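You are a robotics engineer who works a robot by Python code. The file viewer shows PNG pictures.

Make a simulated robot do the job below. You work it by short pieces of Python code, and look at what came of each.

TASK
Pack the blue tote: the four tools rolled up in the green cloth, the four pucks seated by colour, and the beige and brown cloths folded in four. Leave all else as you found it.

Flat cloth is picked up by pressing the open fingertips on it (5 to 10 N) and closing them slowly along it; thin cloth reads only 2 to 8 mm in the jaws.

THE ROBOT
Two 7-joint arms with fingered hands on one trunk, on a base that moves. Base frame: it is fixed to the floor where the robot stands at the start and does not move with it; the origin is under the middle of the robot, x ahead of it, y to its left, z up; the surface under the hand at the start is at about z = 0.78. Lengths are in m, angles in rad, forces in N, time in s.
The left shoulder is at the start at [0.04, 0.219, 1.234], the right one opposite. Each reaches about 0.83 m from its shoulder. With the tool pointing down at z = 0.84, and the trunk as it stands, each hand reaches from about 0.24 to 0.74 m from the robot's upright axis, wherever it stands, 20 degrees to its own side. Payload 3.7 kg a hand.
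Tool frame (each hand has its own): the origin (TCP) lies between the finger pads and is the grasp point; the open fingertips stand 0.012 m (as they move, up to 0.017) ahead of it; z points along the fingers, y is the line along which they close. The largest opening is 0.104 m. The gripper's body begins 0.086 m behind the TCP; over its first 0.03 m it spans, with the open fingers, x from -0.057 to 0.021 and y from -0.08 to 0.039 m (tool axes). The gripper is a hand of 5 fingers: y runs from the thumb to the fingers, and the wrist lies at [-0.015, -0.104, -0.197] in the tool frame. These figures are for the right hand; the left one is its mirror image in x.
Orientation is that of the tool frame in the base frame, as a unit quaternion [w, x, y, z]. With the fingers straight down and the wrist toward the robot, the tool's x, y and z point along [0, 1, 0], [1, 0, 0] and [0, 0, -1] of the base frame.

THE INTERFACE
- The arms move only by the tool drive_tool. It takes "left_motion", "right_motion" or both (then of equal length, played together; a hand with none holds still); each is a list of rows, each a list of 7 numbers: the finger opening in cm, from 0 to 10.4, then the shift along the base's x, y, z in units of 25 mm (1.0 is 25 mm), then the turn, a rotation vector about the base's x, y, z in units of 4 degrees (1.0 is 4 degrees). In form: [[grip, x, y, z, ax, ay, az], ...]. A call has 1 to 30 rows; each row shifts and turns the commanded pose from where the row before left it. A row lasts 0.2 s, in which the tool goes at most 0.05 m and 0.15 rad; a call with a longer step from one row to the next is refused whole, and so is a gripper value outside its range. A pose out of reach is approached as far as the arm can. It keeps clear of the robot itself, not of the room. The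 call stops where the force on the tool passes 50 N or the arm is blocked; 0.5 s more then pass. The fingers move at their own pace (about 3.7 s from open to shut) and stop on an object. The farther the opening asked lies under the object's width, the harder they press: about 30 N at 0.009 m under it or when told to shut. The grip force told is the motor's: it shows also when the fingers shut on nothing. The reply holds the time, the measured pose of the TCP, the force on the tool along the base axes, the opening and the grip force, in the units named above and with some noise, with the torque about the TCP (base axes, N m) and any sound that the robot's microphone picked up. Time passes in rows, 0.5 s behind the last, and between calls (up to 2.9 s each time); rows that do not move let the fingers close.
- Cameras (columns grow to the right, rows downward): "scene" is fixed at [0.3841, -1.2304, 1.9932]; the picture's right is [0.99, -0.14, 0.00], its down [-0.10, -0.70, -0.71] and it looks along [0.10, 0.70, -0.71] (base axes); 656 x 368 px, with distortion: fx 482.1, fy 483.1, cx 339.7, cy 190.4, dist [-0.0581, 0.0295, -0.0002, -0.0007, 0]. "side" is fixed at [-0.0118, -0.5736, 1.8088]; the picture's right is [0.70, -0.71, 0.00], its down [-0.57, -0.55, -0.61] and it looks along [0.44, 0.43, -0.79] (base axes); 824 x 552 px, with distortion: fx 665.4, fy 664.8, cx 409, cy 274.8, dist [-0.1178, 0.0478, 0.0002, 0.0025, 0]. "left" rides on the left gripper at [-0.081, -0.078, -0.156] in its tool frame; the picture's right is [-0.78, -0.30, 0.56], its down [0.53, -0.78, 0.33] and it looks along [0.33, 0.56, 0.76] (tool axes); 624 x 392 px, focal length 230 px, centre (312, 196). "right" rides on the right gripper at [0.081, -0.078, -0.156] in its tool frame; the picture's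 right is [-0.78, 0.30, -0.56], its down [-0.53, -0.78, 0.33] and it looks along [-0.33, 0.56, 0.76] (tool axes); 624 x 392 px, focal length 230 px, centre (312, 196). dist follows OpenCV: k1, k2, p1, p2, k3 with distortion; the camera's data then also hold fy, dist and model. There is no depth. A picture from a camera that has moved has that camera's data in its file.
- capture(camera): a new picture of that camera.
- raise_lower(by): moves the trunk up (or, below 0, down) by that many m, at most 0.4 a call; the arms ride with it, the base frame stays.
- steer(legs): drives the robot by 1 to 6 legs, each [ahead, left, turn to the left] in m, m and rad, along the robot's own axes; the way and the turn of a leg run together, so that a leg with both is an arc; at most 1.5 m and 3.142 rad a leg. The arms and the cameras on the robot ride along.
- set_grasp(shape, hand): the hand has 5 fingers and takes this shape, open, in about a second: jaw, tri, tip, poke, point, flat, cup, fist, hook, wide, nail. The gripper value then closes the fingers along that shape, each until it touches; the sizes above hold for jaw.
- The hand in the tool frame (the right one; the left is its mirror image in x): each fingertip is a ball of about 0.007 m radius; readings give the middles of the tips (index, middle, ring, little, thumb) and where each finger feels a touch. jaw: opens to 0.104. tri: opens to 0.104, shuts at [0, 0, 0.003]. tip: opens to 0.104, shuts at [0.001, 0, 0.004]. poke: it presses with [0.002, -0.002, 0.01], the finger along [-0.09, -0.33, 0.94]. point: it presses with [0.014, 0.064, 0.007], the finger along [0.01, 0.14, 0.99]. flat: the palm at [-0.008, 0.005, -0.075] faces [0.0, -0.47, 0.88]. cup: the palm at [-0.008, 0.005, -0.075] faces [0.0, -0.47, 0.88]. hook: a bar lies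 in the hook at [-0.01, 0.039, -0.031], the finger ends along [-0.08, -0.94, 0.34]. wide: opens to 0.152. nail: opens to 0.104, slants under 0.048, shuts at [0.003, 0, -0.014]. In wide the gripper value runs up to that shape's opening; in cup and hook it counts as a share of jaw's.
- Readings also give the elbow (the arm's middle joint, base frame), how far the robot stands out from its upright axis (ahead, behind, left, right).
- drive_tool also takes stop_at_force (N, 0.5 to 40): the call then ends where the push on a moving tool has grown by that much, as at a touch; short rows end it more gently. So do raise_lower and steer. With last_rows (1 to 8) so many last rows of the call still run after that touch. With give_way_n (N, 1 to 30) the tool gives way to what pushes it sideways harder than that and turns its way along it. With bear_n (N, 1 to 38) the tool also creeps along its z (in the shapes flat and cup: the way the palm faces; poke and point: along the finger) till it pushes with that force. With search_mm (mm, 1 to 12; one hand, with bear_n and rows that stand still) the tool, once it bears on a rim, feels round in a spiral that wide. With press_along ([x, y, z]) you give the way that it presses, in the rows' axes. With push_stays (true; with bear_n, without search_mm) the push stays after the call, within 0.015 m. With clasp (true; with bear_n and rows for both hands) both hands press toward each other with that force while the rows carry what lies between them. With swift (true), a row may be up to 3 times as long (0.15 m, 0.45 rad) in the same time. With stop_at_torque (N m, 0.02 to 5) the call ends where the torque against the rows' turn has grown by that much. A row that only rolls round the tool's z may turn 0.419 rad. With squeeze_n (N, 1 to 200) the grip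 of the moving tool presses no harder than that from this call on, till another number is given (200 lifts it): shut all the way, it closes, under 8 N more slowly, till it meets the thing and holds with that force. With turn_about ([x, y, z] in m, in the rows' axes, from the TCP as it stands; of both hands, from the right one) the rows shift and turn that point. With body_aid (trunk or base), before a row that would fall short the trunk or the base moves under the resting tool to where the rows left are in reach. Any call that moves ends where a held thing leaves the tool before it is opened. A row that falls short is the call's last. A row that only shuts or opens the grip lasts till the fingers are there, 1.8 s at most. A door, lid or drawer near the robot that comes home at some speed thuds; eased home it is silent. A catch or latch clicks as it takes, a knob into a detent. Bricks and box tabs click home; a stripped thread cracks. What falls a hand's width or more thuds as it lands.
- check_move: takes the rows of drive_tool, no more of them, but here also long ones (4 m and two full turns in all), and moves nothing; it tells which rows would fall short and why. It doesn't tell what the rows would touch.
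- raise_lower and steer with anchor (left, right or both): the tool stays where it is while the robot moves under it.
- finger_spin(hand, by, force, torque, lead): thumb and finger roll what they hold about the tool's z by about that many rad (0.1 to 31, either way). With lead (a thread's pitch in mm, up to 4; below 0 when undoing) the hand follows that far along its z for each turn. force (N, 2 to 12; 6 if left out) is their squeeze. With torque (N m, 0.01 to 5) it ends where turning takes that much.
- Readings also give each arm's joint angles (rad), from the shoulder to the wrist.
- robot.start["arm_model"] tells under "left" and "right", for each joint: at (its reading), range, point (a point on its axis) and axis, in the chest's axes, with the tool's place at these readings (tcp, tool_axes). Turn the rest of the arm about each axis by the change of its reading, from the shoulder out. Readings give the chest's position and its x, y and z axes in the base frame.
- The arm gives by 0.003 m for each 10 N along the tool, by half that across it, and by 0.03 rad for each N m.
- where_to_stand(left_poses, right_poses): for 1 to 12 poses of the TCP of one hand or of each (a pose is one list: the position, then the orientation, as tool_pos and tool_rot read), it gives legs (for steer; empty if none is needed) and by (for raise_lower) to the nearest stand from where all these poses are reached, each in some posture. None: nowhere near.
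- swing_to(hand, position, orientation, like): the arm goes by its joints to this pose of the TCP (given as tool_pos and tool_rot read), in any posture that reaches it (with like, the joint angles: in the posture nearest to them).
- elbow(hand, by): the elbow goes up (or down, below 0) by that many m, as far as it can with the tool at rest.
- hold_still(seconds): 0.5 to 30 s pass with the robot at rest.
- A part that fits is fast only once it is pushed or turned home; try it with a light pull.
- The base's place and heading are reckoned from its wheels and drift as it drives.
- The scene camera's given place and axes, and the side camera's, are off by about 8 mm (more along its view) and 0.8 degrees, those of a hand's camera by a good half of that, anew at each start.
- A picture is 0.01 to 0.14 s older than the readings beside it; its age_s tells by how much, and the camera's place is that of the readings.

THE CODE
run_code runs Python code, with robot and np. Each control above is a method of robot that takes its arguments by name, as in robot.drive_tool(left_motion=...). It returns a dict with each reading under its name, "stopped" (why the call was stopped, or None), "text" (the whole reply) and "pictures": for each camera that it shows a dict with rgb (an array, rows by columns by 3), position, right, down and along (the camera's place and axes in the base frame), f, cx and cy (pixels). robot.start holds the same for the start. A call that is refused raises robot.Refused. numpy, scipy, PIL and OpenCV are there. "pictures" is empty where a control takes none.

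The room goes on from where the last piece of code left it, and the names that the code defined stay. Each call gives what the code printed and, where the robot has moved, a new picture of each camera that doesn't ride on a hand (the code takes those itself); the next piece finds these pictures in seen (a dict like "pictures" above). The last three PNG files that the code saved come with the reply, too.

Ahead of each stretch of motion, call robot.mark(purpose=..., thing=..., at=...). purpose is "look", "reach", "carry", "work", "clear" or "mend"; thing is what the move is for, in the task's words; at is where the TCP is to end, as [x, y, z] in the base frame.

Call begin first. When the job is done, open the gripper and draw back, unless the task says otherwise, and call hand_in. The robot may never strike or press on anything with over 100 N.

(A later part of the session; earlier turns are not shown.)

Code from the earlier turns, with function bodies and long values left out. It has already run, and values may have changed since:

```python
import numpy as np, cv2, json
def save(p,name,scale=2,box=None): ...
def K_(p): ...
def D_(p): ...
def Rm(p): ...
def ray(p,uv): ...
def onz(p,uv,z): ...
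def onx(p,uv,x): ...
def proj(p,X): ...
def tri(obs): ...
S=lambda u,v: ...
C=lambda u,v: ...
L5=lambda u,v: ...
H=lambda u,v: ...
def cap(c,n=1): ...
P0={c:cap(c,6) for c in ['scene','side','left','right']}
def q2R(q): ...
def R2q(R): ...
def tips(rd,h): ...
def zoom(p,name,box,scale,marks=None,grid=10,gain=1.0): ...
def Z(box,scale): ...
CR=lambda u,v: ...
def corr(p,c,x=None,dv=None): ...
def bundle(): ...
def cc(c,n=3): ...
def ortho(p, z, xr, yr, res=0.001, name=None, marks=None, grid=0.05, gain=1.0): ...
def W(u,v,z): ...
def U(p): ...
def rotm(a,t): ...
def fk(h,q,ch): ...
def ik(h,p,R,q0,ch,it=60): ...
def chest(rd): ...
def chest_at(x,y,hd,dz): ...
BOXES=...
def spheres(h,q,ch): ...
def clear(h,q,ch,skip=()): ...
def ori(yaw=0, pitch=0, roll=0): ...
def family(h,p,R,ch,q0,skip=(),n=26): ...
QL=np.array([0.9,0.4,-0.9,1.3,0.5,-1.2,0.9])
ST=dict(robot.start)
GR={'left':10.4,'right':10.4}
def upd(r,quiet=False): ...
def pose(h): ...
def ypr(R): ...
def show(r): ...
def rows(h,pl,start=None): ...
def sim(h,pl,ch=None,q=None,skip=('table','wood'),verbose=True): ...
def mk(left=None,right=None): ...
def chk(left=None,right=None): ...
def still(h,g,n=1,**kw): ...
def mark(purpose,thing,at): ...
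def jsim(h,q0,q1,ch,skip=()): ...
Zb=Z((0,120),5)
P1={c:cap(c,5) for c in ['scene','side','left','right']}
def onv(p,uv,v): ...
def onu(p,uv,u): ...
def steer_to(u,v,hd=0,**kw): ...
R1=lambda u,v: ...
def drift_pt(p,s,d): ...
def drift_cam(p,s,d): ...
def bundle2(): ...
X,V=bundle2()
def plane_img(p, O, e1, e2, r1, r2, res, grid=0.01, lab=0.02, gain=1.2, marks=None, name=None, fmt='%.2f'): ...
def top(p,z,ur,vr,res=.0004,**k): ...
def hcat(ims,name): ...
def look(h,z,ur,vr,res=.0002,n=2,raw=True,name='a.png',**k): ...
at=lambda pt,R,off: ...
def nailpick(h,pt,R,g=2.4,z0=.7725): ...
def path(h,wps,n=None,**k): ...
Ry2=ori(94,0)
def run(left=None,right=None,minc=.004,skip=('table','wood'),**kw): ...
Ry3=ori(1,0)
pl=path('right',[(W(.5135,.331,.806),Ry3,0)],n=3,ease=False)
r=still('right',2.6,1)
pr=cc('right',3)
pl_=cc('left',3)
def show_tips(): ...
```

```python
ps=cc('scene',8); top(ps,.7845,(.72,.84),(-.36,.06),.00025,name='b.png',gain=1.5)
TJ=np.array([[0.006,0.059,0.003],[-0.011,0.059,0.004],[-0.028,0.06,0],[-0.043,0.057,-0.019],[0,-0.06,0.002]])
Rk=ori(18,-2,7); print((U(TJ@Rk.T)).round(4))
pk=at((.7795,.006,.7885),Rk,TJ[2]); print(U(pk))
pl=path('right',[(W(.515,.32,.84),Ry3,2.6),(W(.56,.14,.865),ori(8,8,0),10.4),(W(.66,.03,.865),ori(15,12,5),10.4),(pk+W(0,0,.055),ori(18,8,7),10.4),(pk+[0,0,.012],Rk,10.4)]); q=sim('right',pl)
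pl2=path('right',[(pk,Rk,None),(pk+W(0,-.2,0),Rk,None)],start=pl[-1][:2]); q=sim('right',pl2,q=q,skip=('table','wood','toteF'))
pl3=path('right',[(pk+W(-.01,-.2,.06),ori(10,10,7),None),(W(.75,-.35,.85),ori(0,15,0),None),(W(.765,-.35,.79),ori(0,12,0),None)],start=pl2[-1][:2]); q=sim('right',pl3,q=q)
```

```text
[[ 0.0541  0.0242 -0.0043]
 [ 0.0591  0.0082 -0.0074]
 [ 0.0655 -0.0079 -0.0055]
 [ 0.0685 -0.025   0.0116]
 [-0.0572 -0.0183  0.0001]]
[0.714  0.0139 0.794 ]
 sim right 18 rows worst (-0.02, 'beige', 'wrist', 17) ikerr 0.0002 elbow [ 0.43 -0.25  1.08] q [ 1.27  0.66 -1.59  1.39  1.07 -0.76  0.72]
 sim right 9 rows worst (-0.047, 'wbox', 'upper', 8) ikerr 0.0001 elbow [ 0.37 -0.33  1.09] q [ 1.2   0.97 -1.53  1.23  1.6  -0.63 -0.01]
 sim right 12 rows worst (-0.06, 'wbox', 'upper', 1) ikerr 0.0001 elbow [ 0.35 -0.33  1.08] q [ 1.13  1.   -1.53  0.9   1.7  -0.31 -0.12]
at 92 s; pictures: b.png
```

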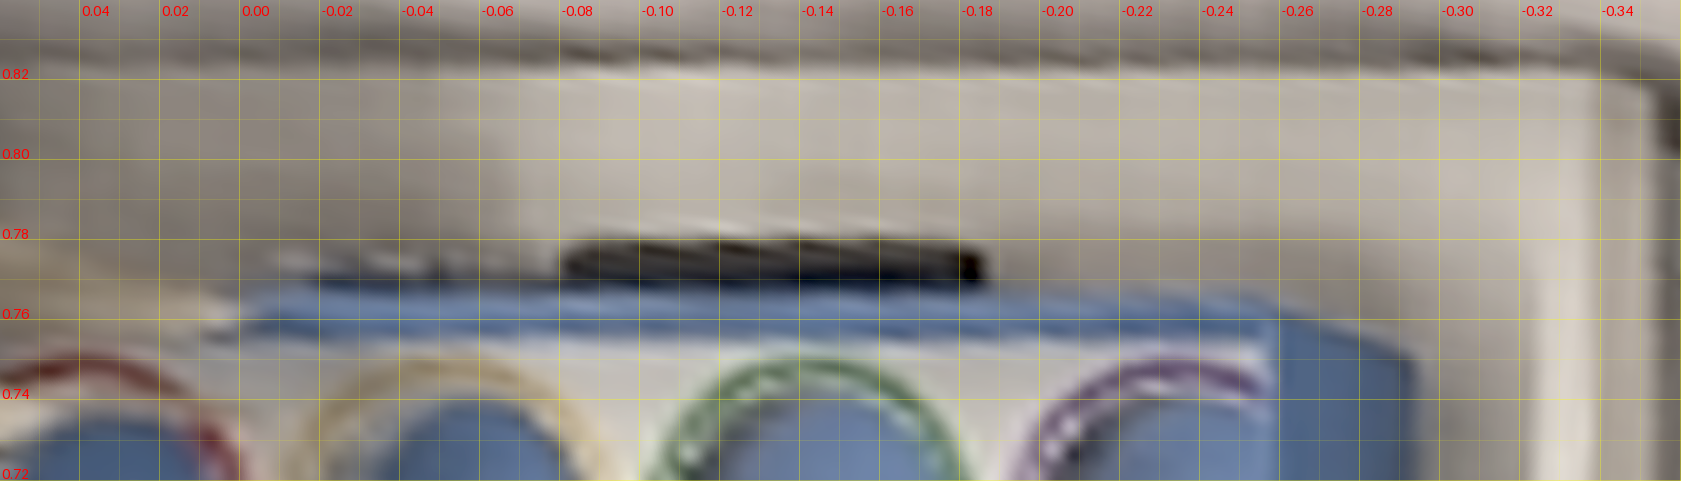

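```python
Rk=ori(14,-1,15); print((U(TJ@Rk.T)).round(4))
pk=at((.7775,.006,.7885),Rk,TJ[2]); print(U(pk))
ch=chest(ST)
f=family('right',pk+W(0,0,.01),Rk,ch,QL,skip=('table','wood'),n=12)
for el,q,c in f[::2]:
    if el[2]>1.05: continue
    print('start',U(el).round(2),q.round(2),c)
    st=(pk+W(0,0,.01),Rk)
    pl2=path('right',[(pk,Rk,None),(pk+W(0,-.19,0),Rk,None)],start=st); q2=sim('right',pl2,q=q,skip=('table','wood','toteF'))
    pl3=path('right',[(pk+W(-.01,-.19,.06),ori(10,10,10),None),(W(.75,-.35,.85),ori(0,15,0),None),(W(.765,-.35,.79),ori(0,12,0),None)],start=pl2[-1][:2]); q3=sim('right',pl3,q=q2)
print('now',ST['right_joint angles'])
```

```text
[[ 0.0556  0.0206 -0.0024]
 [ 0.0594  0.0049 -0.0077]
 [ 0.0646 -0.0118 -0.0083]
 [ 0.0667 -0.0313  0.0062]
 [-0.0584 -0.014  -0.0009]]
[0.7129 0.0178 0.7968]
start [0.36 0.02 0.93] [ 0.66 -0.32  0.5   1.4  -0.04 -1.44 -0.45] (-0.008, 'beige', 'wrist')
 sim right 9 rows worst (-0.005, 'beige', 'wrist', 6) ikerr 0.0001 elbow [ 0.39 -0.1   0.93] q [ 0.73  0.05  0.69  1.21  0.2  -1.54 -0.69]
 sim right 12 rows worst (-0.003, 'beige', 'wrist', 0) ikerr 0.0002 elbow [ 0.4  -0.18  0.96] q [ 0.79  0.29  0.79  0.9   0.24 -1.03 -0.87]
start [ 0.35 -0.03  0.91] [ 0.59 -0.16  0.26  1.4   0.15 -1.42 -0.26] (-0.005, 'beige', 'wrist')
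 sim right 9 rows worst (-0.004, 'beige', 'wrist', 8) ikerr 0.0001 elbow [ 0.37 -0.14  0.92] q [ 0.65  0.17  0.47  1.21  0.41 -1.49 -0.54]
 sim right 12 rows worst (-0.001, 'beige', 'wrist', 0) ikerr 0.0002 elbow [ 0.38 -0.2   0.95] q [ 0.72  0.37  0.58  0.9   0.41 -0.99 -0.74]
start [ 0.35 -0.08  0.9 ] [ 0.57  0.02  0.03  1.4   0.33 -1.38 -0.07] (-0.002, 'beige', 'wrist')
 sim right 9 rows worst (-0.002, 'beige', 'wrist', 8) ikerr 0.0001 elbow [ 0.36 -0.18  0.92] q [ 0.59  0.32  0.24  1.21  0.63 -1.4  -0.39]
 sim right 12 rows worst (-0.006, 'switch', 'upper', 7) ikerr 0.0002 elbow [ 0.36 -0.23  0.95] q [ 0.66  0.47  0.35  0.9   0.58 -0.94 -0.6 ]
start [ 0.36 -0.14  0.91] [ 0.59  0.2  -0.21  1.4   0.51 -1.3   0.11] (-0.004, 'beige', 'wrist')
 sim right 9 rows worst (0.0, 'beige', 'wrist', 8) ikerr 0.0001 elbow [ 0.34 -0.23  0.93] q [ 0.57  0.48  0.    1.21  0.84 -1.29 -0.25]
 sim right 12 rows worst (-0.049, 'switch', 'upper', 7) ikerr 0.0002 elbow [ 0.35 -0.26  0.96] q [ 0.63  0.59  0.1   0.9   0.76 -0.85 -0.47]
start [ 0.37 -0.18  0.93] [ 0.65  0.37 -0.45  1.4   0.67 -1.19  0.28] (-0.007, 'beige', 'wrist')
 sim right 9 rows worst (-0.038, 'switch', 'upper', 8) ikerr 0.0002 elbow [ 0.34 -0.27  0.96] q [ 0.59  0.65 -0.27  1.22  1.04 -1.14 -0.14]
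 sim right 12 rows worst (-0.06, 'switch', 'upper', 2) ikerr 0.0002 elbow [ 0.34 -0.29  0.98] q [ 0.64  0.72 -0.19  0.9   0.94 -0.75 -0.34]
start [ 0.38 -0.22  0.96] [ 0.75  0.51 -0.72  1.4   0.82 -1.06  0.43] (-0.009, 'beige', 'wrist')
 sim right 9 rows worst (-0.043, 'switch', 'upper', 7) ikerr 0.0001 elbow [ 0.34 -0.3   0.99] q [ 0.68  0.79 -0.56  1.21  1.23 -0.99 -0.06]
 sim right 12 rows worst (-0.06, 'wbox', 'upper', 2) ikerr 0.0002 elbow [ 0.34 -0.31  1.  ] q [ 0.7   0.84 -0.51  0.9   1.13 -0.63 -0.23]
start [ 0.39 -0.23  0.98] [ 0.82  0.57 -0.85  1.4   0.88 -1.    0.5 ] (-0.01, 'beige', 'wrist')
 sim right 9 rows worst (-0.045, 'wbox', 'upper', 8) ikerr 0.0001 elbow [ 0.34 -0.31  1.01] q [ 0.74  0.85 -0.72  1.21  1.32 -0.91 -0.03]
 sim right 12 rows worst (-0.06, 'wbox', 'upper', 1) ikerr 0.0002 elbow [ 0.34 -0.32  1.02] q [ 0.75  0.89 -0.69  0.9   1.23 -0.57 -0.19]
start [ 0.4  -0.25  1.02] [ 0.98  0.65 -1.14  1.4   0.99 -0.86  0.62] (-0.011, 'beige', 'wrist')
 sim right 9 rows worst (-0.059, 'wbox', 'upper', 8) ikerr 0.0001 elbow [ 0.35 -0.32  1.04] q [ 0.9   0.93 -1.04  1.21  1.49 -0.78 -0.  ]
 sim right 12 rows worst (-0.06, 'wbox', 'upper', 0) ikerr 0.0002 elbow [ 0.34 -0.33  1.04] q [ 0.89  0.97 -1.05  0.9   1.42 -0.45 -0.12]
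now [1.054, -0.236, -1.557, 1.382, 0.403, -1.648, 1.623]
at 92 s; pictures: none, as the robot has not moved
```

```python
qk=np.array([0.59,-0.12,0.22,1.4,0.18,-1.42,-0.22])
pre=W(.665,.0,.868); Rpre=ori(10,12,12)
qp,e=ik('right',pre,Rpre,qk,ch); print(qp,e,clear('right',qp,ch),U(fk('right',qp,ch)[2][3]))
pl=path('right',[(W(.5135,.329,.83),Ry3,2.6),(W(.50,.29,.875),ori(3,8,0),10.4)],n=4); qa=sim('right',pl)
def jtrace(h,q0,q1,ch,T=TJ):
    for t in np.linspace(0,1,11):
        q=q0+(q1-q0)*t; p,R,pts,_=fk(h,q,ch); tp=U(p+(T*([1,1,1] if h=='right' else [-1,1,1]))@R.T); print(round(t,1),U(p).round(3),ypr(R),'low',tp[:,2].min().round(3),'elb',U(pts[3]).round(2),clear(h,q,ch))
jtrace('right',qa,qp,ch)
```

```text
[ 0.3751 -0.1784  0.2004  1.8884  0.174  -1.4497 -0.2197] 1.818947035081564e-05 (0.027, 'toteN', 'elbow') [ 0.2939 -0.0299  0.8723]
 sim right 4 rows worst (0.051, 'shelf', 'wrist', 2) ikerr 0.0002 elbow [ 0.44 -0.01  1.03] q [ 1.14 -0.11 -1.55  1.73  0.37 -1.85  1.67]
0.0 [0.5   0.29  0.875] [3. 8. 0.] low 0.865 elb [ 0.44 -0.01  1.03] (0.053, 'shelf', 'elbow')
0.1 [0.496 0.31  0.901] [8.4 4.2 4.1] low 0.895 elb [ 0.44 -0.01  1.01] (0.022, 'shelf', 'wrist')
0.2 [0.503 0.32  0.928] [13.2  2.4  8.6] low 0.924 elb [ 0.42 -0.01  0.99] (-0.01, 'shelf', 'wrist')
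0.3 [0.519 0.318 0.952] [16.9  2.5 12.9] low 0.948 elb [ 0.41 -0.01  0.97] (-0.04, 'shelf', 'wrist')
0.4 [0.543 0.305 0.971] [19.3  3.9 16.4] low 0.965 elb [ 0.4  -0.01  0.96] (-0.046, 'shelf', 'wrist')
0.5 [0.573 0.28  0.981] [20.2  6.1 19. ] low 0.972 elb [ 0.39 -0.02  0.94] (-0.046, 'shelf', 'wrist')
0.6 [0.604 0.243 0.98 ] [19.7  8.5 20.4] low 0.969 elb [ 0.37 -0.02  0.92] (-0.046, 'shelf', 'wrist')
0.7 [0.633 0.196 0.968] [18.1 10.6 20.4] low 0.955 elb [ 0.35 -0.02  0.91] (-0.03, 'shelf', 'wrist')
0.8 [0.655 0.138 0.944] [15.7 12.1 19.1] low 0.93 elb [ 0.34 -0.02  0.9 ] (0.006, 'shelf', 'wrist')
0.9 [0.667 0.072 0.91 ] [12.9 12.6 16.3] low 0.895 elb [ 0.32 -0.03  0.88] (0.006, 'beige', 'hand')
1.0 [ 0.665 -0.     0.868] [10. 12. 12.] low 0.854 elb [ 0.29 -0.03  0.87] (0.027, 'toteN', 'elbow')
at 92 s; pictures: none, as the robot has not moved
```

```python
mid=W(.58,.14,.858); Rmid=ori(6,10,6)
pl=path('right',[(W(.5145,.327,.83),Ry3,2.6),(W(.53,.28,.85),ori(3,5,2),10.4),(mid,Rmid,10.4)],n=9); qa=sim('right',pl)
for el,q,c in family('right',mid,Rmid,ch,qa,n=14): print(U(el).round(3),q.round(2),c)
mark('clear','yellow tool',mid); r=run(right=pl)
```

```text
sim right 9 rows worst (0.05, 'shelf', 'wrist', 4) ikerr 0.0001 elbow [ 0.44 -0.2   1.03] q [ 1.12  0.49 -1.51  2.02  0.33 -1.44  1.56]
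[0.212 0.033 0.867] [ 0.13 -0.37 -0.32  2.02 -0.38 -1.4   0.13] (0.064, 'shelf', 'wrist')
[0.217 0.021 0.864] [ 0.14 -0.33 -0.34  2.02 -0.36 -1.42  0.18] (0.064, 'shelf', 'wrist')
[ 0.234 -0.01   0.857] [ 0.19 -0.22 -0.41  2.02 -0.31 -1.46  0.3 ] (0.057, 'toteN', 'elbow')
[ 0.253 -0.041  0.855] [ 0.24 -0.11 -0.49  2.02 -0.25 -1.5   0.42] (0.046, 'toteN', 'elbow')
[ 0.273 -0.07   0.858] [ 0.3  -0.01 -0.57  2.02 -0.19 -1.52  0.55] (0.038, 'toteN', 'elbow')
[ 0.294 -0.097  0.866] [ 0.36  0.08 -0.65  2.02 -0.12 -1.54  0.67] (0.034, 'toteN', 'elbow')
[ 0.315 -0.122  0.878] [ 0.44  0.17 -0.74  2.02 -0.06 -1.55  0.79] (0.031, 'toteN', 'elbow')
[ 0.336 -0.143  0.893] [ 0.52  0.25 -0.84  2.02  0.01 -1.56  0.91] (0.032, 'toteN', 'upper')
[ 0.355 -0.161  0.912] [ 0.61  0.32 -0.94  2.02  0.07 -1.55  1.03] (0.035, 'toteN', 'upper')
[ 0.374 -0.176  0.933] [ 0.7   0.37 -1.05  2.02  0.13 -1.54  1.14] (0.048, 'toteN', 'upper')
[ 0.392 -0.188  0.956] [ 0.8   0.42 -1.16  2.02  0.18 -1.52  1.25] (0.055, 'shelf', 'wrist')
[ 0.408 -0.196  0.98 ] [ 0.9   0.46 -1.27  2.02  0.24 -1.5   1.35] (0.054, 'shelf', 'wrist')
[ 0.422 -0.201  1.006] [ 1.01  0.48 -1.39  2.02  0.29 -1.48  1.46] (0.054, 'shelf', 'wrist')
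[ 0.435 -0.203  1.032] [ 1.12  0.49 -1.51  2.02  0.33 -1.44  1.56] (0.054, 'shelf', 'wrist')
[ 0.435 -0.203  1.032] [ 1.12  0.49 -1.51  2.02  0.33 -1.44  1.56] (0.054, 'shelf', 'wrist')
[ 0.447 -0.202  1.059] [ 1.23  0.49 -1.63  2.02  0.38 -1.41  1.66] (0.053, 'shelf', 'wrist')
[ 0.456 -0.198  1.087] [ 1.34  0.48 -1.75  2.02  0.42 -1.37  1.75] (0.053, 'shelf', 'wrist')
[ 0.464 -0.19   1.115] [ 1.45  0.45 -1.87  2.02  0.45 -1.32  1.85] (0.054, 'shelf', 'wrist')
[ 0.47  -0.18   1.144] [ 1.55  0.42 -1.99  2.02  0.48 -1.27  1.96] (0.051, 'shelf', 'fore')
[ 0.474 -0.166  1.172] [ 1.65  0.37 -2.1   2.02  0.51 -1.22  2.06] (0.046, 'shelf', 'fore')
[ 0.475 -0.149  1.2  ] [ 1.75  0.31 -2.21  2.02  0.54 -1.16  2.17] (0.037, 'shelf', 'fore')
[ 0.473 -0.128  1.226] [ 1.84  0.24 -2.31  2.02  0.55 -1.1   2.28] (0.026, 'shelf', 'fore')
[ 0.469 -0.105  1.25 ] [ 1.92  0.16 -2.41  2.02  0.56 -1.03  2.4 ] (0.014, 'shelf', 'fore')
[ 0.461 -0.079  1.271] [ 1.99  0.07 -2.5   2.02  0.56 -0.97  2.52] (0.002, 'shelf', 'fore')
[ 0.457 -0.067  1.279] [ 2.02  0.03 -2.53  2.02  0.56 -0.94  2.57] (-0.003, 'shelf', 'fore')
t 93.8 stopped: None | base [0.1195, 0.1143, 0.008] chest z 1.1548
  left uvz [0.5294 0.5499 0.8395] ypr [ 0.   0.  -0.2] F [0.0, -0.1, -0.3] w 0.0236 gf 0.0 elb [0.16 0.66 1.12] q [ 0.92  1.45 -1.25  1.92  1.01 -0.71  0.62] (0.132, 'shelf', 'cam')
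  right uvz [0.5798 0.14   0.8587] ypr [5.7 9.9 6.1] F [0.2, 0.4, -0.4] w 0.1028 gf 0.0 elb [ 0.44 -0.2   1.03] q [ 1.11  0.48 -1.5   2.03  0.33 -1.47  1.55] (0.051, 'shelf', 'wrist')
   {"right joints allow a turn about the tool's z of": [1.571, -1.222]}
at 94 s; pictures: scene, side
```

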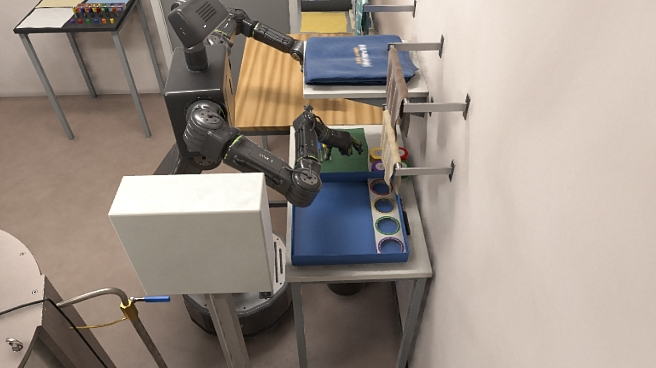

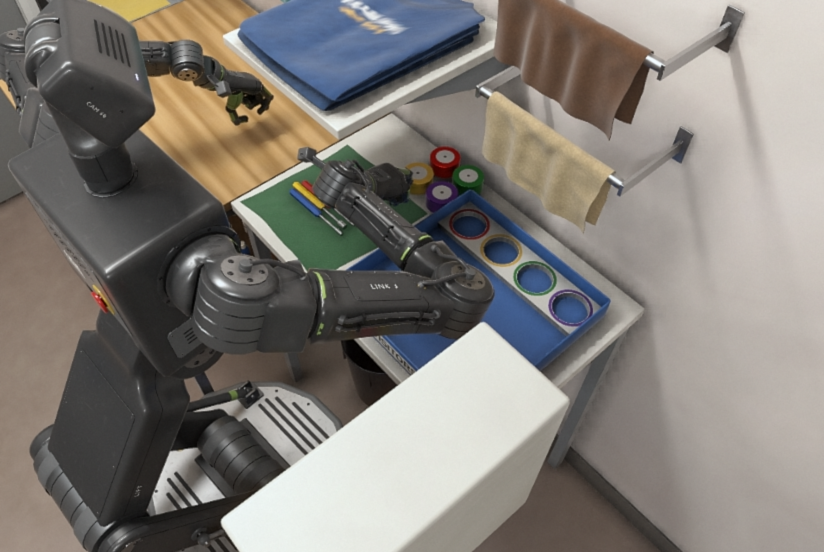

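```python
mark('reach','black tool',pk)
r=upd(robot.elbow(hand='right',by=-.172))
r=upd(robot.set_grasp(shape='jaw',hand='right'),quiet=True); GR['right']=10.4
qa=np.array(ST['right_joint angles']); ch=chest(ST)
pl=path('right',[(pre,Rpre,10.4),(pk+W(0,0,.055),ori(14,8,15),10.4),(pk+[0,0,.012],Rk,10.4)]); q=sim('right',pl)
pl2=path('right',[(pk,Rk,None),(pk+W(0,-.19,0),Rk,None)],start=pl[-1][:2]); q2=sim('right',pl2,q=q,skip=('table','wood','toteF','beige'))
pre2=pk+W(-.012,0,.058); Rpre2=ori(14,10,15); qp,e=ik('right',pre2,Rpre2,qk,ch); jtrace('right',qa,qp,ch)
```

```text
t 95.5 stopped: None | base [0.1195, 0.1143, 0.008] chest z 1.1551
  left uvz [0.529  0.5501 0.8395] ypr [ 0.   0.  -0.2] F [0.1, 0.0, -0.2] w 0.0236 gf 0.1 elb [0.16 0.66 1.12] q [ 0.92  1.44 -1.25  1.92  1.01 -0.72  0.62] (0.132, 'shelf', 'cam')
  right uvz [0.5796 0.1401 0.8584] ypr [6.  9.8 5.8] F [-0.2, 0.3, -0.2] w 0.1028 gf 0.0 elb [ 0.28 -0.08  0.86] q [ 0.33  0.03 -0.61  2.02 -0.17 -1.54  0.6 ] (0.037, 'toteN', 'elbow')
 sim right 10 rows worst (-0.007, 'beige', 'wrist', 9) ikerr 0.0000 elbow [ 0.36 -0.16  0.92] q [ 0.61  0.26 -0.3   1.4   0.57 -1.26  0.18]
 sim right 9 rows worst (-0.015, 'switch', 'upper', 8) ikerr 0.0001 elbow [ 0.34 -0.24  0.94] q [ 0.57  0.55 -0.1   1.21  0.91 -1.23 -0.21]
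0.0 [0.578 0.141 0.86 ] [ 6.  10.   5.7] low 0.847 elb [ 0.28 -0.08  0.86] (0.037, 'toteN', 'elbow')
0.1 [0.596 0.128 0.862] [6.6 9.3 5.4] low 0.85 elb [ 0.29 -0.08  0.86] (0.034, 'toteN', 'elbow')
0.2 [0.613 0.115 0.864] [7.3 8.6 5.4] low 0.853 elb [ 0.29 -0.07  0.87] (0.032, 'toteN', 'elbow')
0.3 [0.628 0.101 0.865] [8.1 7.9 5.7] low 0.855 elb [ 0.3  -0.07  0.87] (0.031, 'toteN', 'elbow')
0.4 [0.642 0.088 0.866] [8.9 7.5 6.4] low 0.856 elb [ 0.3  -0.06  0.87] (0.028, 'toteN', 'elbow')
0.5 [0.655 0.075 0.865] [9.8 7.2 7.3] low 0.856 elb [ 0.31 -0.06  0.87] (0.026, 'toteN', 'elbow')
0.6 [0.666 0.062 0.865] [10.7  7.2  8.5] low 0.855 elb [ 0.31 -0.05  0.88] (0.024, 'toteN', 'elbow')
0.7 [0.677 0.05  0.863] [11.6  7.4  9.9] low 0.854 elb [ 0.32 -0.05  0.88] (0.021, 'beige', 'hand')
0.8 [0.686 0.038 0.861] [12.5  8.  11.5] low 0.851 elb [ 0.32 -0.04  0.88] (0.018, 'beige', 'hand')
0.9 [0.694 0.028 0.858] [13.3  8.8 13.2] low 0.847 elb [ 0.32 -0.04  0.89] (0.015, 'beige', 'hand')
1.0 [0.701 0.018 0.855] [14. 10. 15.] low 0.842 elb [ 0.33 -0.03  0.89] (0.017, 'beige', 'hand')
at 96 s; pictures: scene, side
```

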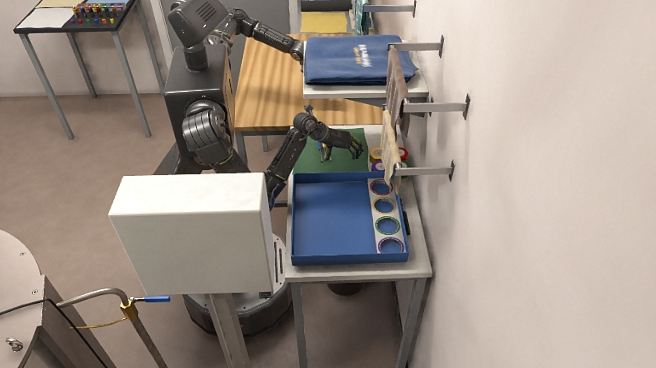

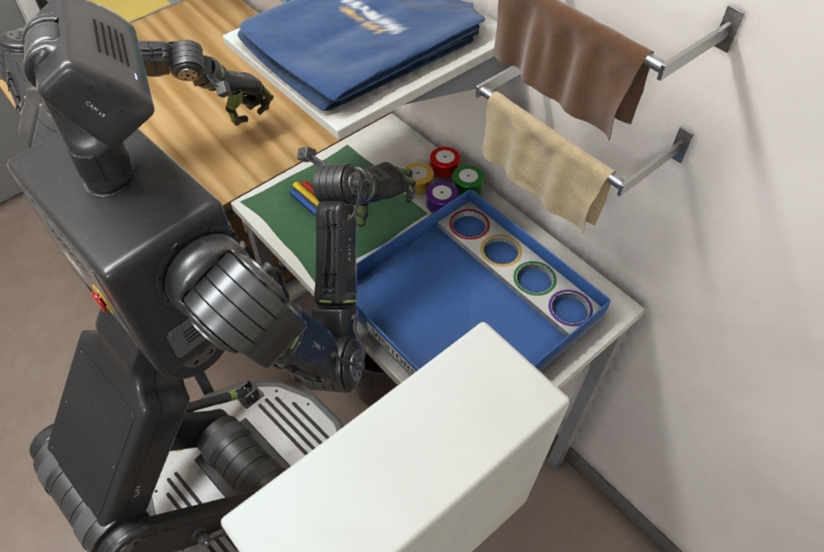

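```python
r=upd(robot.swing_to(hand='right',position=[float(x) for x in pre2],orientation=R2q(Rpre2),like=[float(x) for x in qp]))
pr=cc('right',3); ps=cc('scene',4); sdv=cc('side',3)
hcat([top(pr,.7967,(.64,.84),(-.3,.22),.0005,marks=[X[k] for k in('rring','yring','gring','pring','plate_NL')]),top(pr,.8117,(.64,.86),(.04,.24),.0004,marks=[X[k] for k in('rpuck','ypuck','gpuck','ppuck')])],'a.png')
hcat([zoom(ps,None,(320,130,440,270),6,proj(ps,tips(ST,'right')),gain=1.3),zoom(pr,None,(0,0,624,392),1.6,gain=1.3)],'b.png')
```

```text
t 97.9 stopped: None | base [0.1195, 0.1143, 0.008] chest z 1.1548
  left uvz [0.5293 0.5499 0.8396] ypr [ 0.   0.  -0.2] F [0.2, -0.3, 0.2] w 0.0236 gf 0.0 elb [0.16 0.66 1.12] q [ 0.92  1.45 -1.25  1.92  1.01 -0.71  0.62] (0.132, 'shelf', 'cam')
  right uvz [0.7011 0.0171 0.8544] ypr [14.1  9.6 14.8] F [0.2, 0.4, 0.4] w 0.1024 gf 0.1 elb [ 0.33 -0.13  0.89] q [ 0.48  0.16 -0.11  1.67  0.46 -1.3   0.08] (0.015, 'beige', 'hand')
at 98 s; pictures: scene, side, a.png, b.png
```

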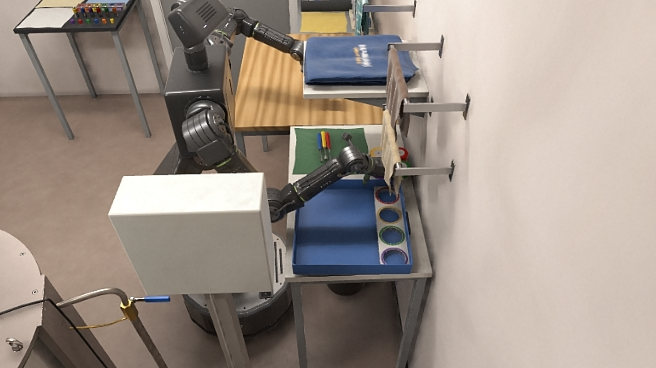

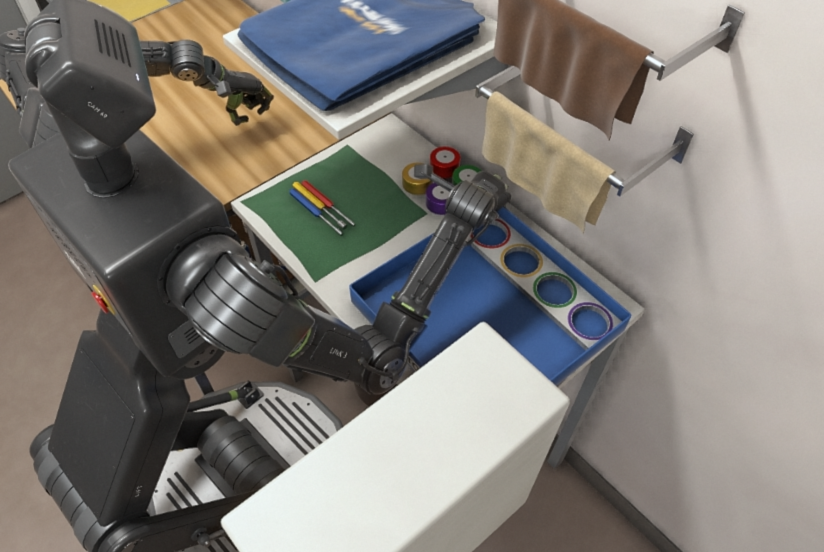

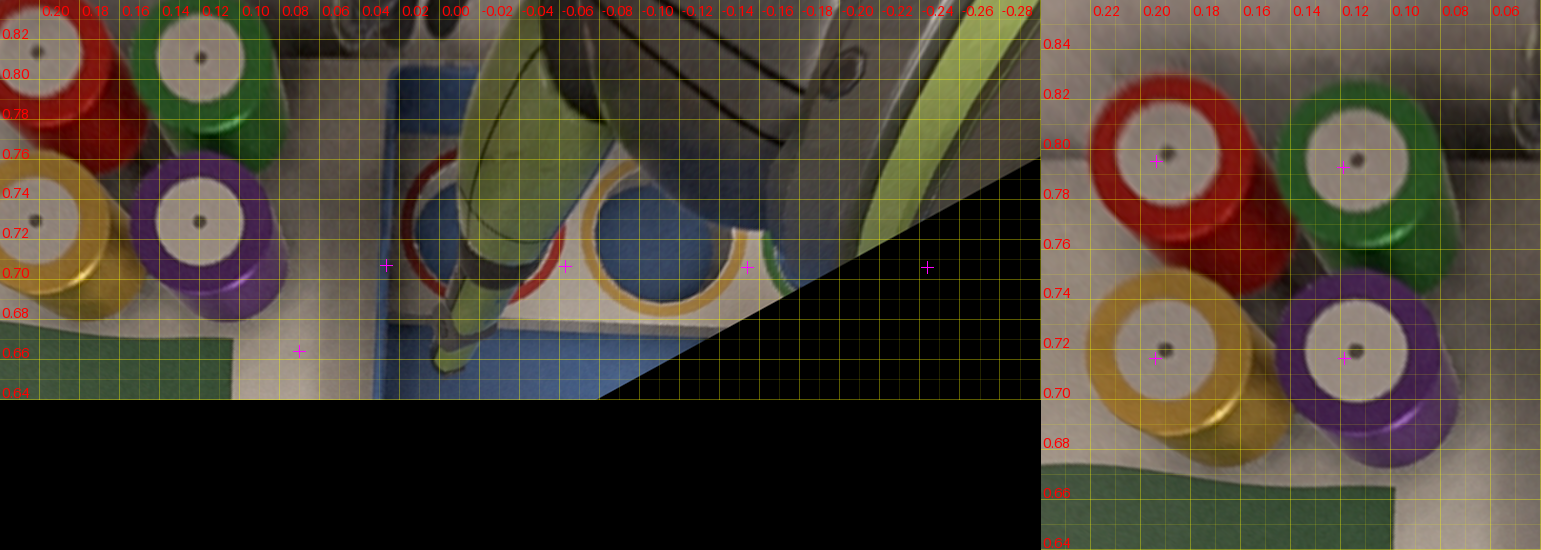

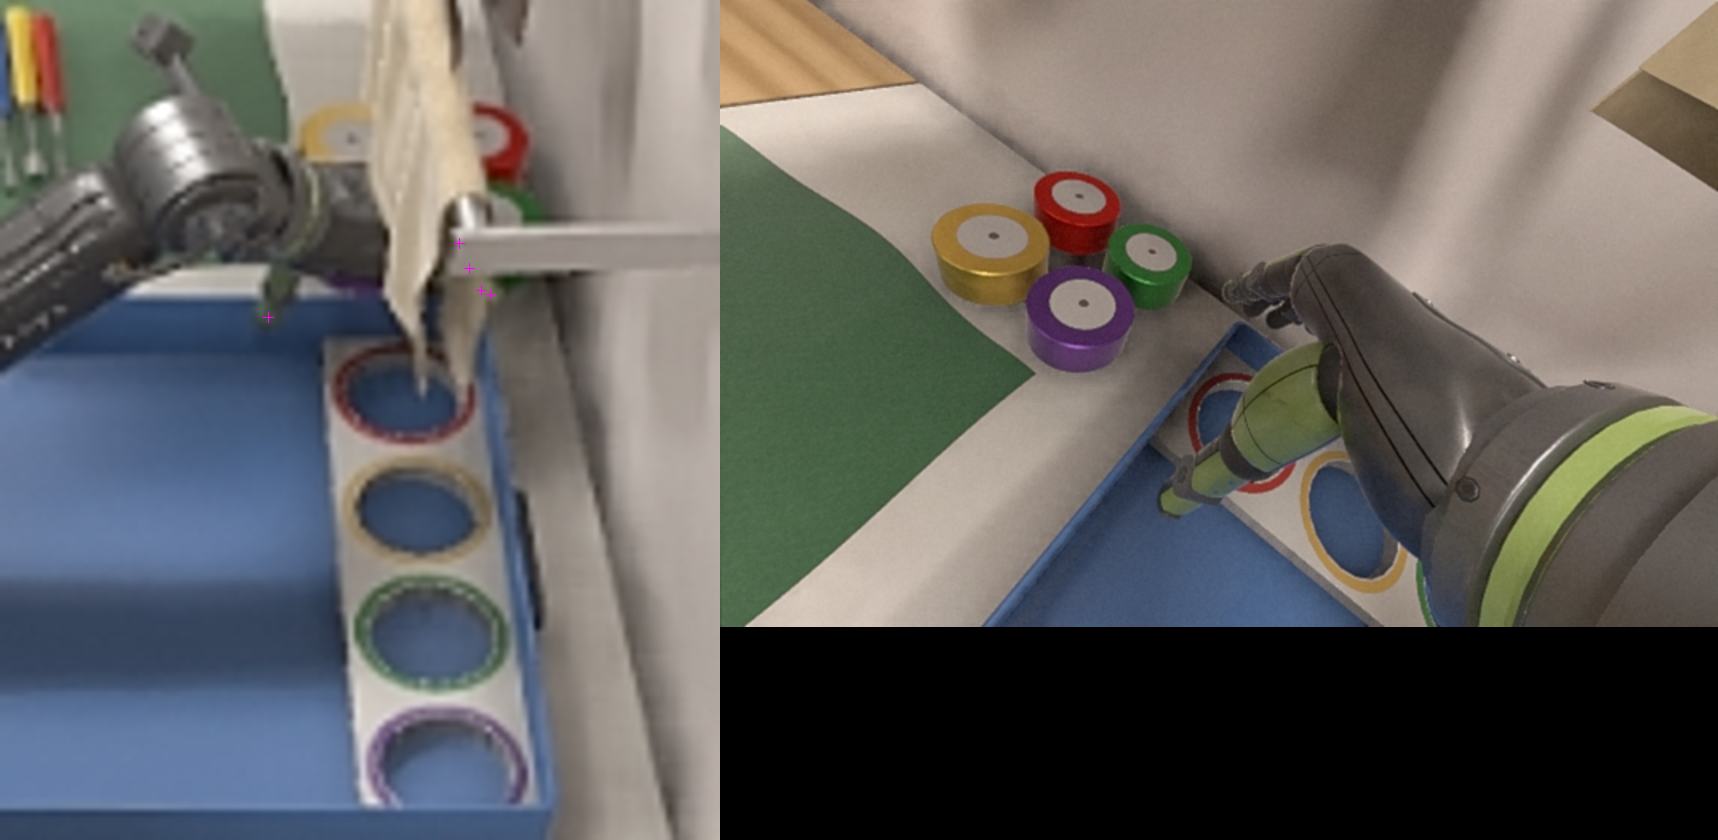

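```python
print(r['text'][-400:])
ps=cc('scene',6); sdv=cc('side',4)
hcat([top(sdv,.825,(.33,.83),(-.40,.12),.0006,grid=.02,lab=.04),top(ps,.825,(.33,.83),(-.40,.12),.0006,grid=.02,lab=.04)],'a.png')
top(ps,.7845,(.72,.84),(-.36,.06),.00025,name='b.png',gain=1.5)
s0=corr(P0['scene'],'scene')
for uv in[(730,875),(1360,858),(543,478),(1305,452)]: print(U(onv(s0,Zb(*uv),-.445)))
s1d=corr(P1['side'],'side'); print([U(onz(s1d,uv,1.197)) for uv in[(485,322),(570,398),(221,522)]], U(onv(s1d,(549,456),-.445)))
```

```text
057, -0.0194], [-0.0014, -0.0606, 0.0016]]
right_joint angles: [0.475, 0.162, -0.11, 1.669, 0.461, -1.299, 0.079]
right_elbow: [0.32, -0.1568, 0.886]
trunk travel left (down, up): [-0.392, 0.079]
robot x, y, heading: [0.1195, 0.1143, 0.008]
stands out: [0.66, 0.35, 0.6, 0.32]
chest position: [0.1202, 0.1125, 1.1548]
chest axes: [[1.0, 0.001, -0.0014], [-0.001, 1.0, -0.0016], [0.0014, 0.0016, 1.0]]
[ 0.0153 -0.445   0.8745]
[ 0.3514 -0.445   0.8734]
[ 0.0153 -0.445   1.1874]
[ 0.3529 -0.445   1.1921]
[array([ 0.3538, -0.3246,  1.197 ]), array([ 0.3544, -0.4474,  1.197 ]), array([ 0.0164, -0.3236,  1.197 ])] [ 0.3757 -0.445   1.0009]
at 98 s; pictures: a.png, b.png
```

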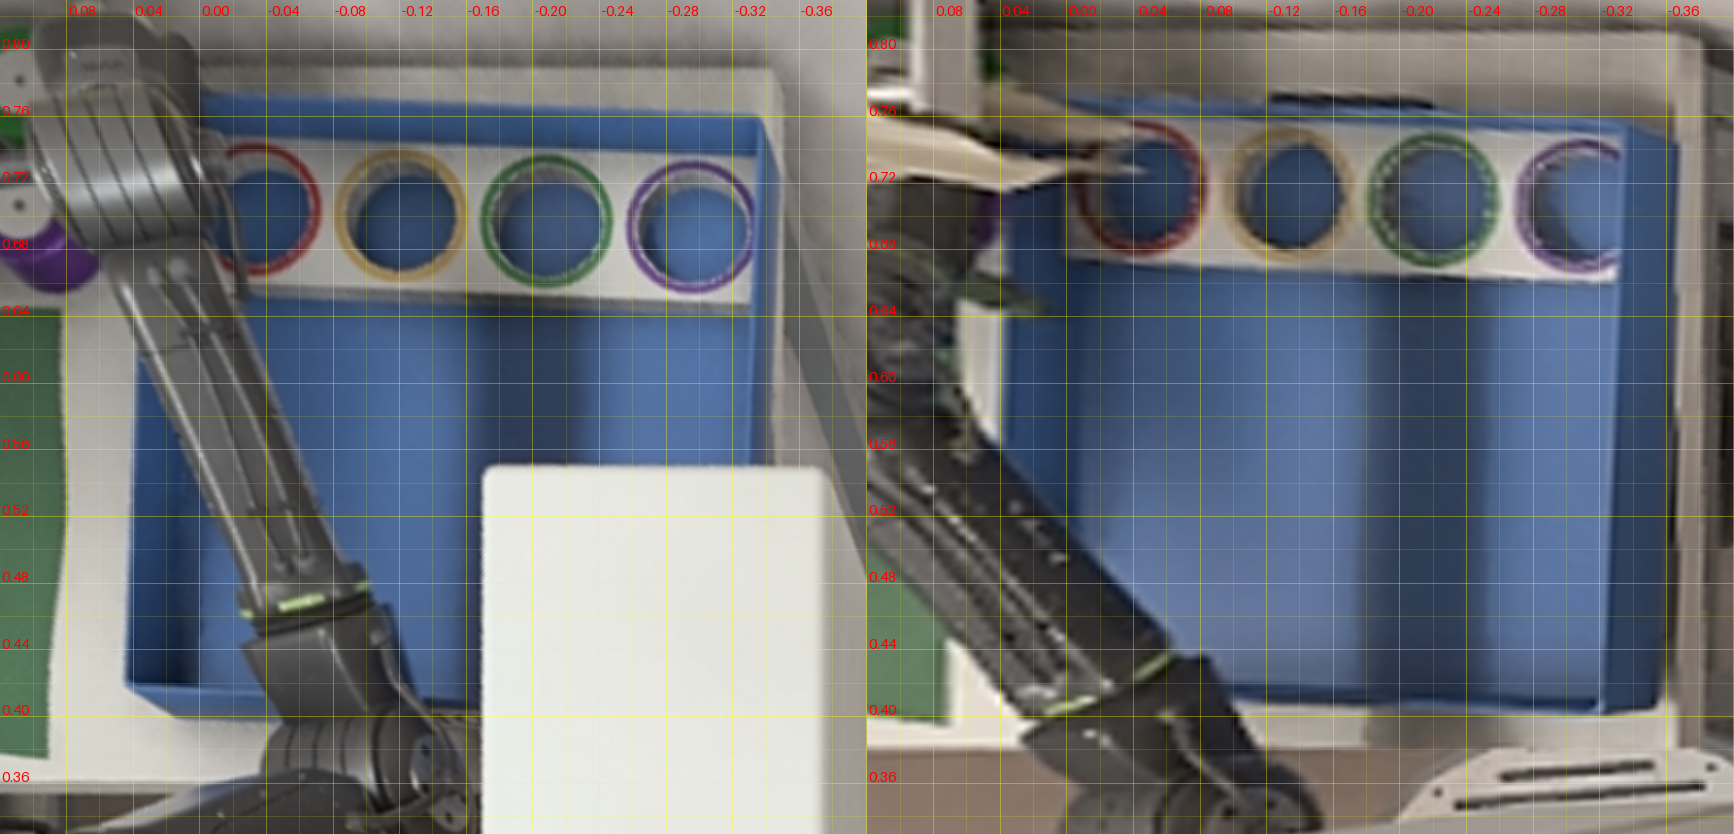

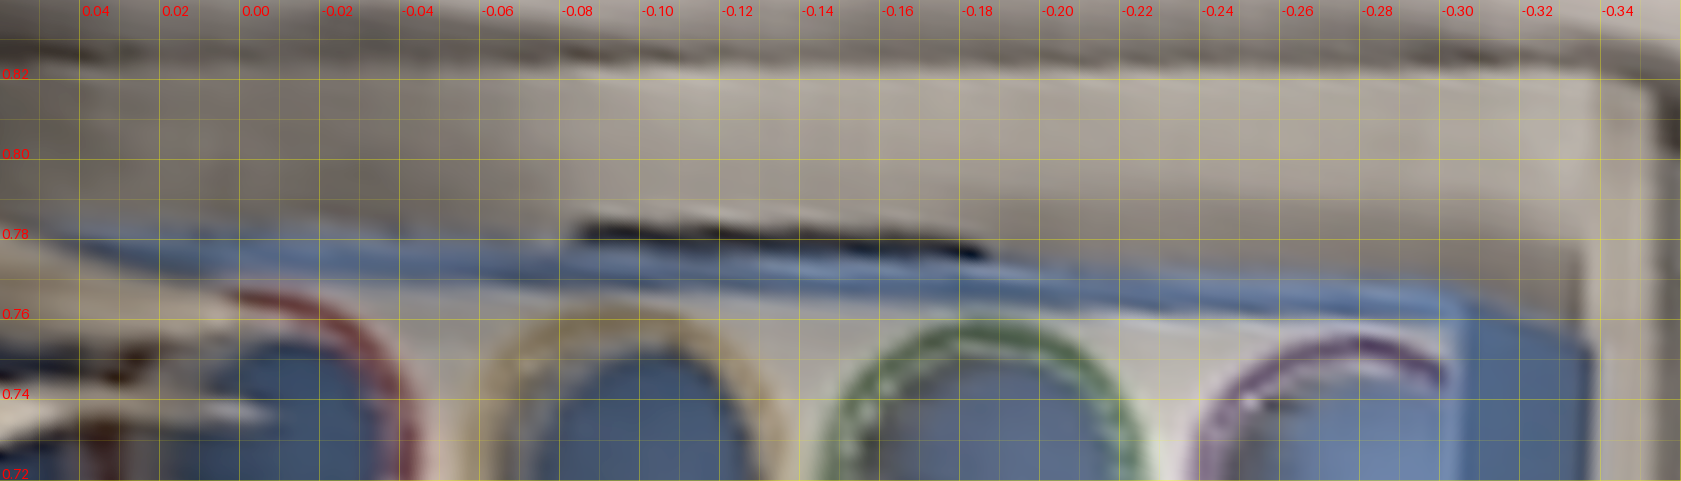

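```python
BOXES['wbox']=((.015,-.447,.872),(.354,-.323,1.197))
def set_tote(u0,v0):
    BOXES.update({'toteN':((u0-.178,v0-.184,.778),(u0-.172,v0+.184,.829)),'toteL':((u0-.178,v0+.178,.778),(u0+.178,v0+.184,.829)),'toteF':((u0+.172,v0-.184,.778),(u0+.178,v0+.184,.829)),'toteR':((u0-.178,v0-.184,.778),(u0+.178,v0-.178,.829))})
set_tote(.5875,-.15)
Rh=ori(-3,5,-14); print(U(TJ@Rh.T).round(4))
ph=at((.780,-.15,.814),Rh,(TJ[0]+TJ[1])/2); print(U(ph))
pl=path('right',[(ph+W(-.004,.05,.045),ori(3,8,-5),10.4),(ph+W(0,0,.03),Rh,10.4),(ph,Rh,10.4)]); q=sim('right',pl)
pl2=path('right',[(ph+W(-.08,0,0),Rh,None)],start=pl[-1][:2]); q2=sim('right',pl2,q=q,skip=('table','wood','toteF'))
set_tote(.5125,-.15)
Rn=ori(-2.5,0,-20)
pl3=path('right',[(ph+W(-.07,0,.03),Rh,6),(W(.73,-.12,.835),ori(-2.5,8,-15),6),(W(.755,-.115,.793),ori(-2.5,0,-12),6)],start=pl2[-1][:2]); q3=sim('right',pl3,q=q2)
pl4=path('right',[(W(.755,-.115,.773),Rn,6)],start=pl3[-1][:2]); q4=sim('right',pl4,q=q3)
set_tote(.5875,-.15)
```

```text
[[ 0.0593  0.002   0.0008]
 [ 0.0582 -0.0147  0.0039]
 [ 0.0577 -0.0302  0.012 ]
 [ 0.0523 -0.0399  0.0337]
 [-0.0595  0.0026 -0.0072]]
[ 0.7212 -0.1436  0.8116]
 sim right 8 rows worst (0.001, 'beige', 'hand', 4) ikerr 0.0002 elbow [ 0.33 -0.17  0.9 ] q [ 0.49  0.3  -0.19  1.55 -0.03 -1.33  0.21]
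 sim right 3 rows worst (0.022, 'toteN', 'elbow', 1) ikerr 0.0000 elbow [ 0.27 -0.19  0.87] q [ 0.26  0.34 -0.16  1.89 -0.03 -1.45  0.25]
 sim right 6 rows worst (-0.018, 'beige', 'wrist', 5) ikerr 0.0000 elbow [ 0.37 -0.14  0.92] q [ 0.65  0.22 -0.23  1.27 -0.01 -1.29  0.2 ]
 sim right 2 rows worst (-0.008, 'beige', 'wrist', 0) ikerr 0.0000 elbow [ 0.37 -0.13  0.92] q [ 0.65  0.2  -0.31  1.2  -0.14 -1.26  0.25]
at 98 s; pictures: none, as the robot has not moved
```

```python
BOXES['beige']=((.674,-.245,1.018),(.715,0,1.15))
mark('reach','blue tote (draw it forward to reach the black tool)',ph)
pl=path('right',[(ph+W(-.008,.06,.042),ori(3,9,-4),10.4),(ph+W(0,0,.03),ori(-3,7,-14),10.4)],n=7); r=run(right=pl,minc=-.002,quiet=True)
pl=path('right',[(ph,Rh,10.4)],n=3,ease=False); r=run(right=pl,stop_at_force=2,minc=-.002)
pr=cc('right',3); ps=cc('scene',4)
hcat([zoom(ps,None,(320,150,440,280),6,proj(ps,tips(ST,'right')),gain=1.3),zoom(pr,None,(100,60,500,392),2.4,gain=1.3)],'b.png'); print(U(tips(ST,'right')))
```

```text
t 101.9 stopped: stopped in row 3 (right hand): the force on the tool changed by as much as was asked; the commanded pose now lies on the row's line, as far along as the tool got | base [0.1195, 0.1143, 0.008] chest z 1.1548
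  left uvz [0.5297 0.5497 0.8396] ypr [ 0.  -0.1 -0.2] F [0.1, -0.4, 0.3] w 0.0236 gf 0.1 elb [0.16 0.66 1.12] q [ 0.92  1.45 -1.25  1.92  1.01 -0.71  0.62] (0.131, 'shelf', 'cam')
  right uvz [ 0.7224 -0.1429  0.8139] ypr [ -2.5   5.2 -13.8] F [2.0, -0.1, 0.8] w 0.1 gf 0.1 elb [ 0.33 -0.18  0.9 ] q [ 0.5   0.34 -0.23  1.57  0.   -1.34  0.25] (0.027, 'beige', 'wrist')
   {'right_touch': [[0.0079, 0.0452, -0.0158], None, None, None, None], "right joints allow a turn about the tool's z of": [1.92, -1.92], 'stopped in row 3 (right hand)': "the force on the tool changed by as much as was asked; the commanded pose now lies on the row's line, as far along as the tool got"}
[[ 0.7826 -0.1406  0.8161]
 [ 0.7805 -0.1569  0.818 ]
 [ 0.7793 -0.1733  0.8253]
 [ 0.7748 -0.1824  0.848 ]
 [ 0.6638 -0.1408  0.8078]]
at 102 s; pictures: scene, side, b.png
```

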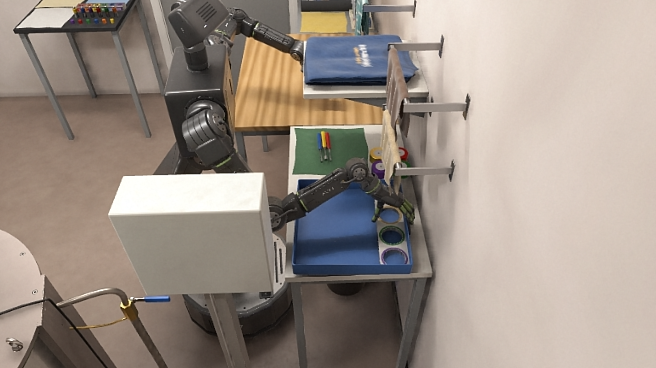

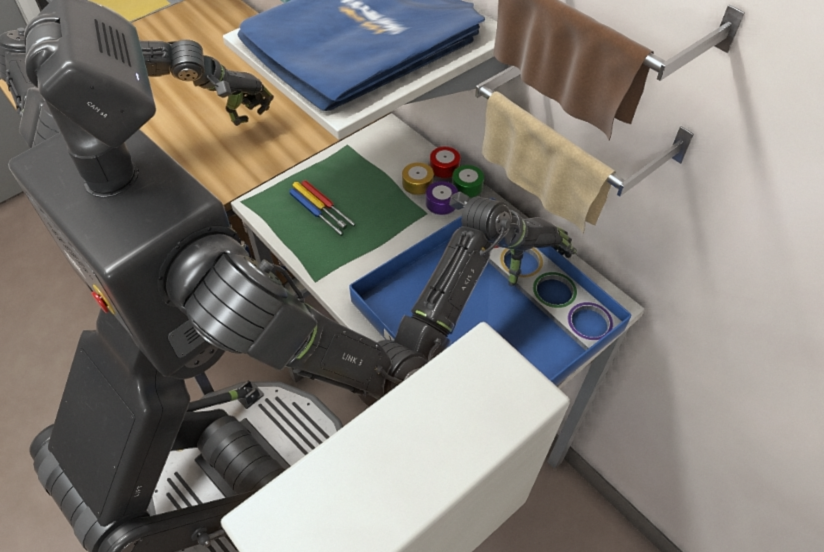

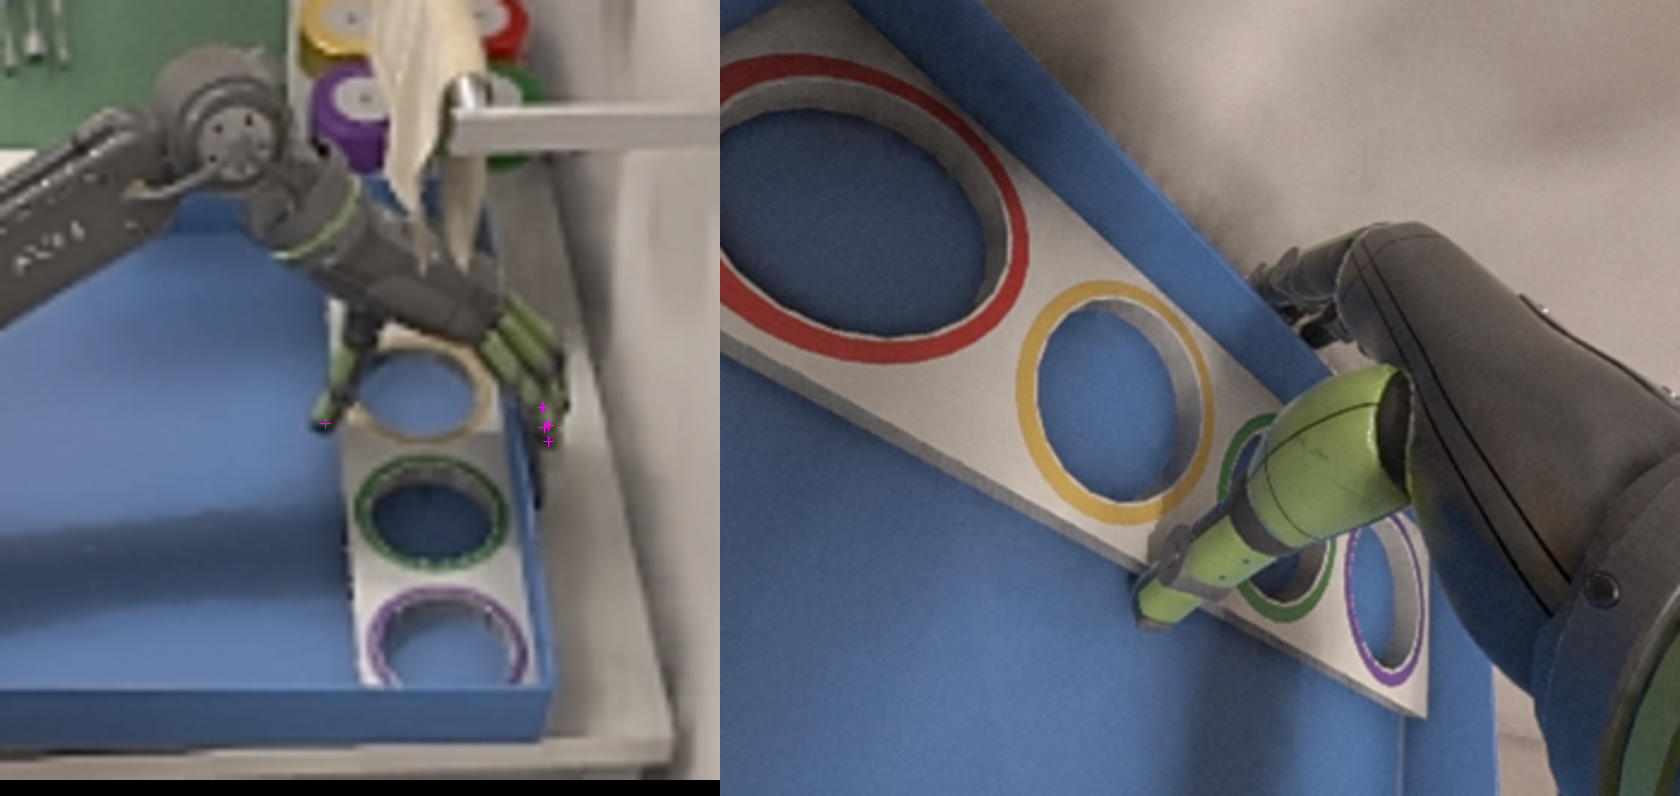

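```python
p0,Rc=pose('right'); mark('work','blue tote (draw it forward to reach the black tool)',p0+W(-.074,0,0))
pl=path('right',[(p0+W(-.074,-.002,0),Rh,10.4)],n=6,ease=False); r=run(right=pl,stop_at_force=15,skip=('table','wood','toteF'))
pr=cc('right',3); ps=cc('scene',4)
hcat([top(ps,.825,(.30,.83),(-.40,.12),.0007,grid=.02,lab=.04),top(ps,.7845,(.66,.84),(-.26,.04),.0003,gain=1.5)],'b.png'); print(U(tips(ST,'right')))
```

```text
t 105.4 stopped: None | base [0.1195, 0.1143, 0.008] chest z 1.1548
  left uvz [0.5297 0.55   0.8395] ypr [ 0.  -0.1 -0.2] F [0.3, -0.2, 0.2] w 0.0236 gf 0.0 elb [0.16 0.66 1.12] q [ 0.92  1.45 -1.25  1.92  1.01 -0.71  0.62] (0.132, 'shelf', 'cam')
  right uvz [ 0.6498 -0.1444  0.8146] ypr [ -3.1   5.4 -13.9] F [4.8, -0.1, 0.5] w 0.097 gf 0.0 elb [ 0.28 -0.2   0.88] q [ 0.29  0.38 -0.19  1.88 -0.01 -1.45  0.29] (0.025, 'switch', 'upper')
   {'right_touch': [[0.0072, 0.048, -0.0148], None, None, None, None], "right joints allow a turn about the tool's z of": [3.142, -3.665]}
[[ 0.7082 -0.1432  0.8161]
 [ 0.7077 -0.159   0.819 ]
 [ 0.7063 -0.1754  0.8263]
 [ 0.7016 -0.1844  0.849 ]
 [ 0.5913 -0.1416  0.8082]]
at 106 s; pictures: scene, side, b.png
```

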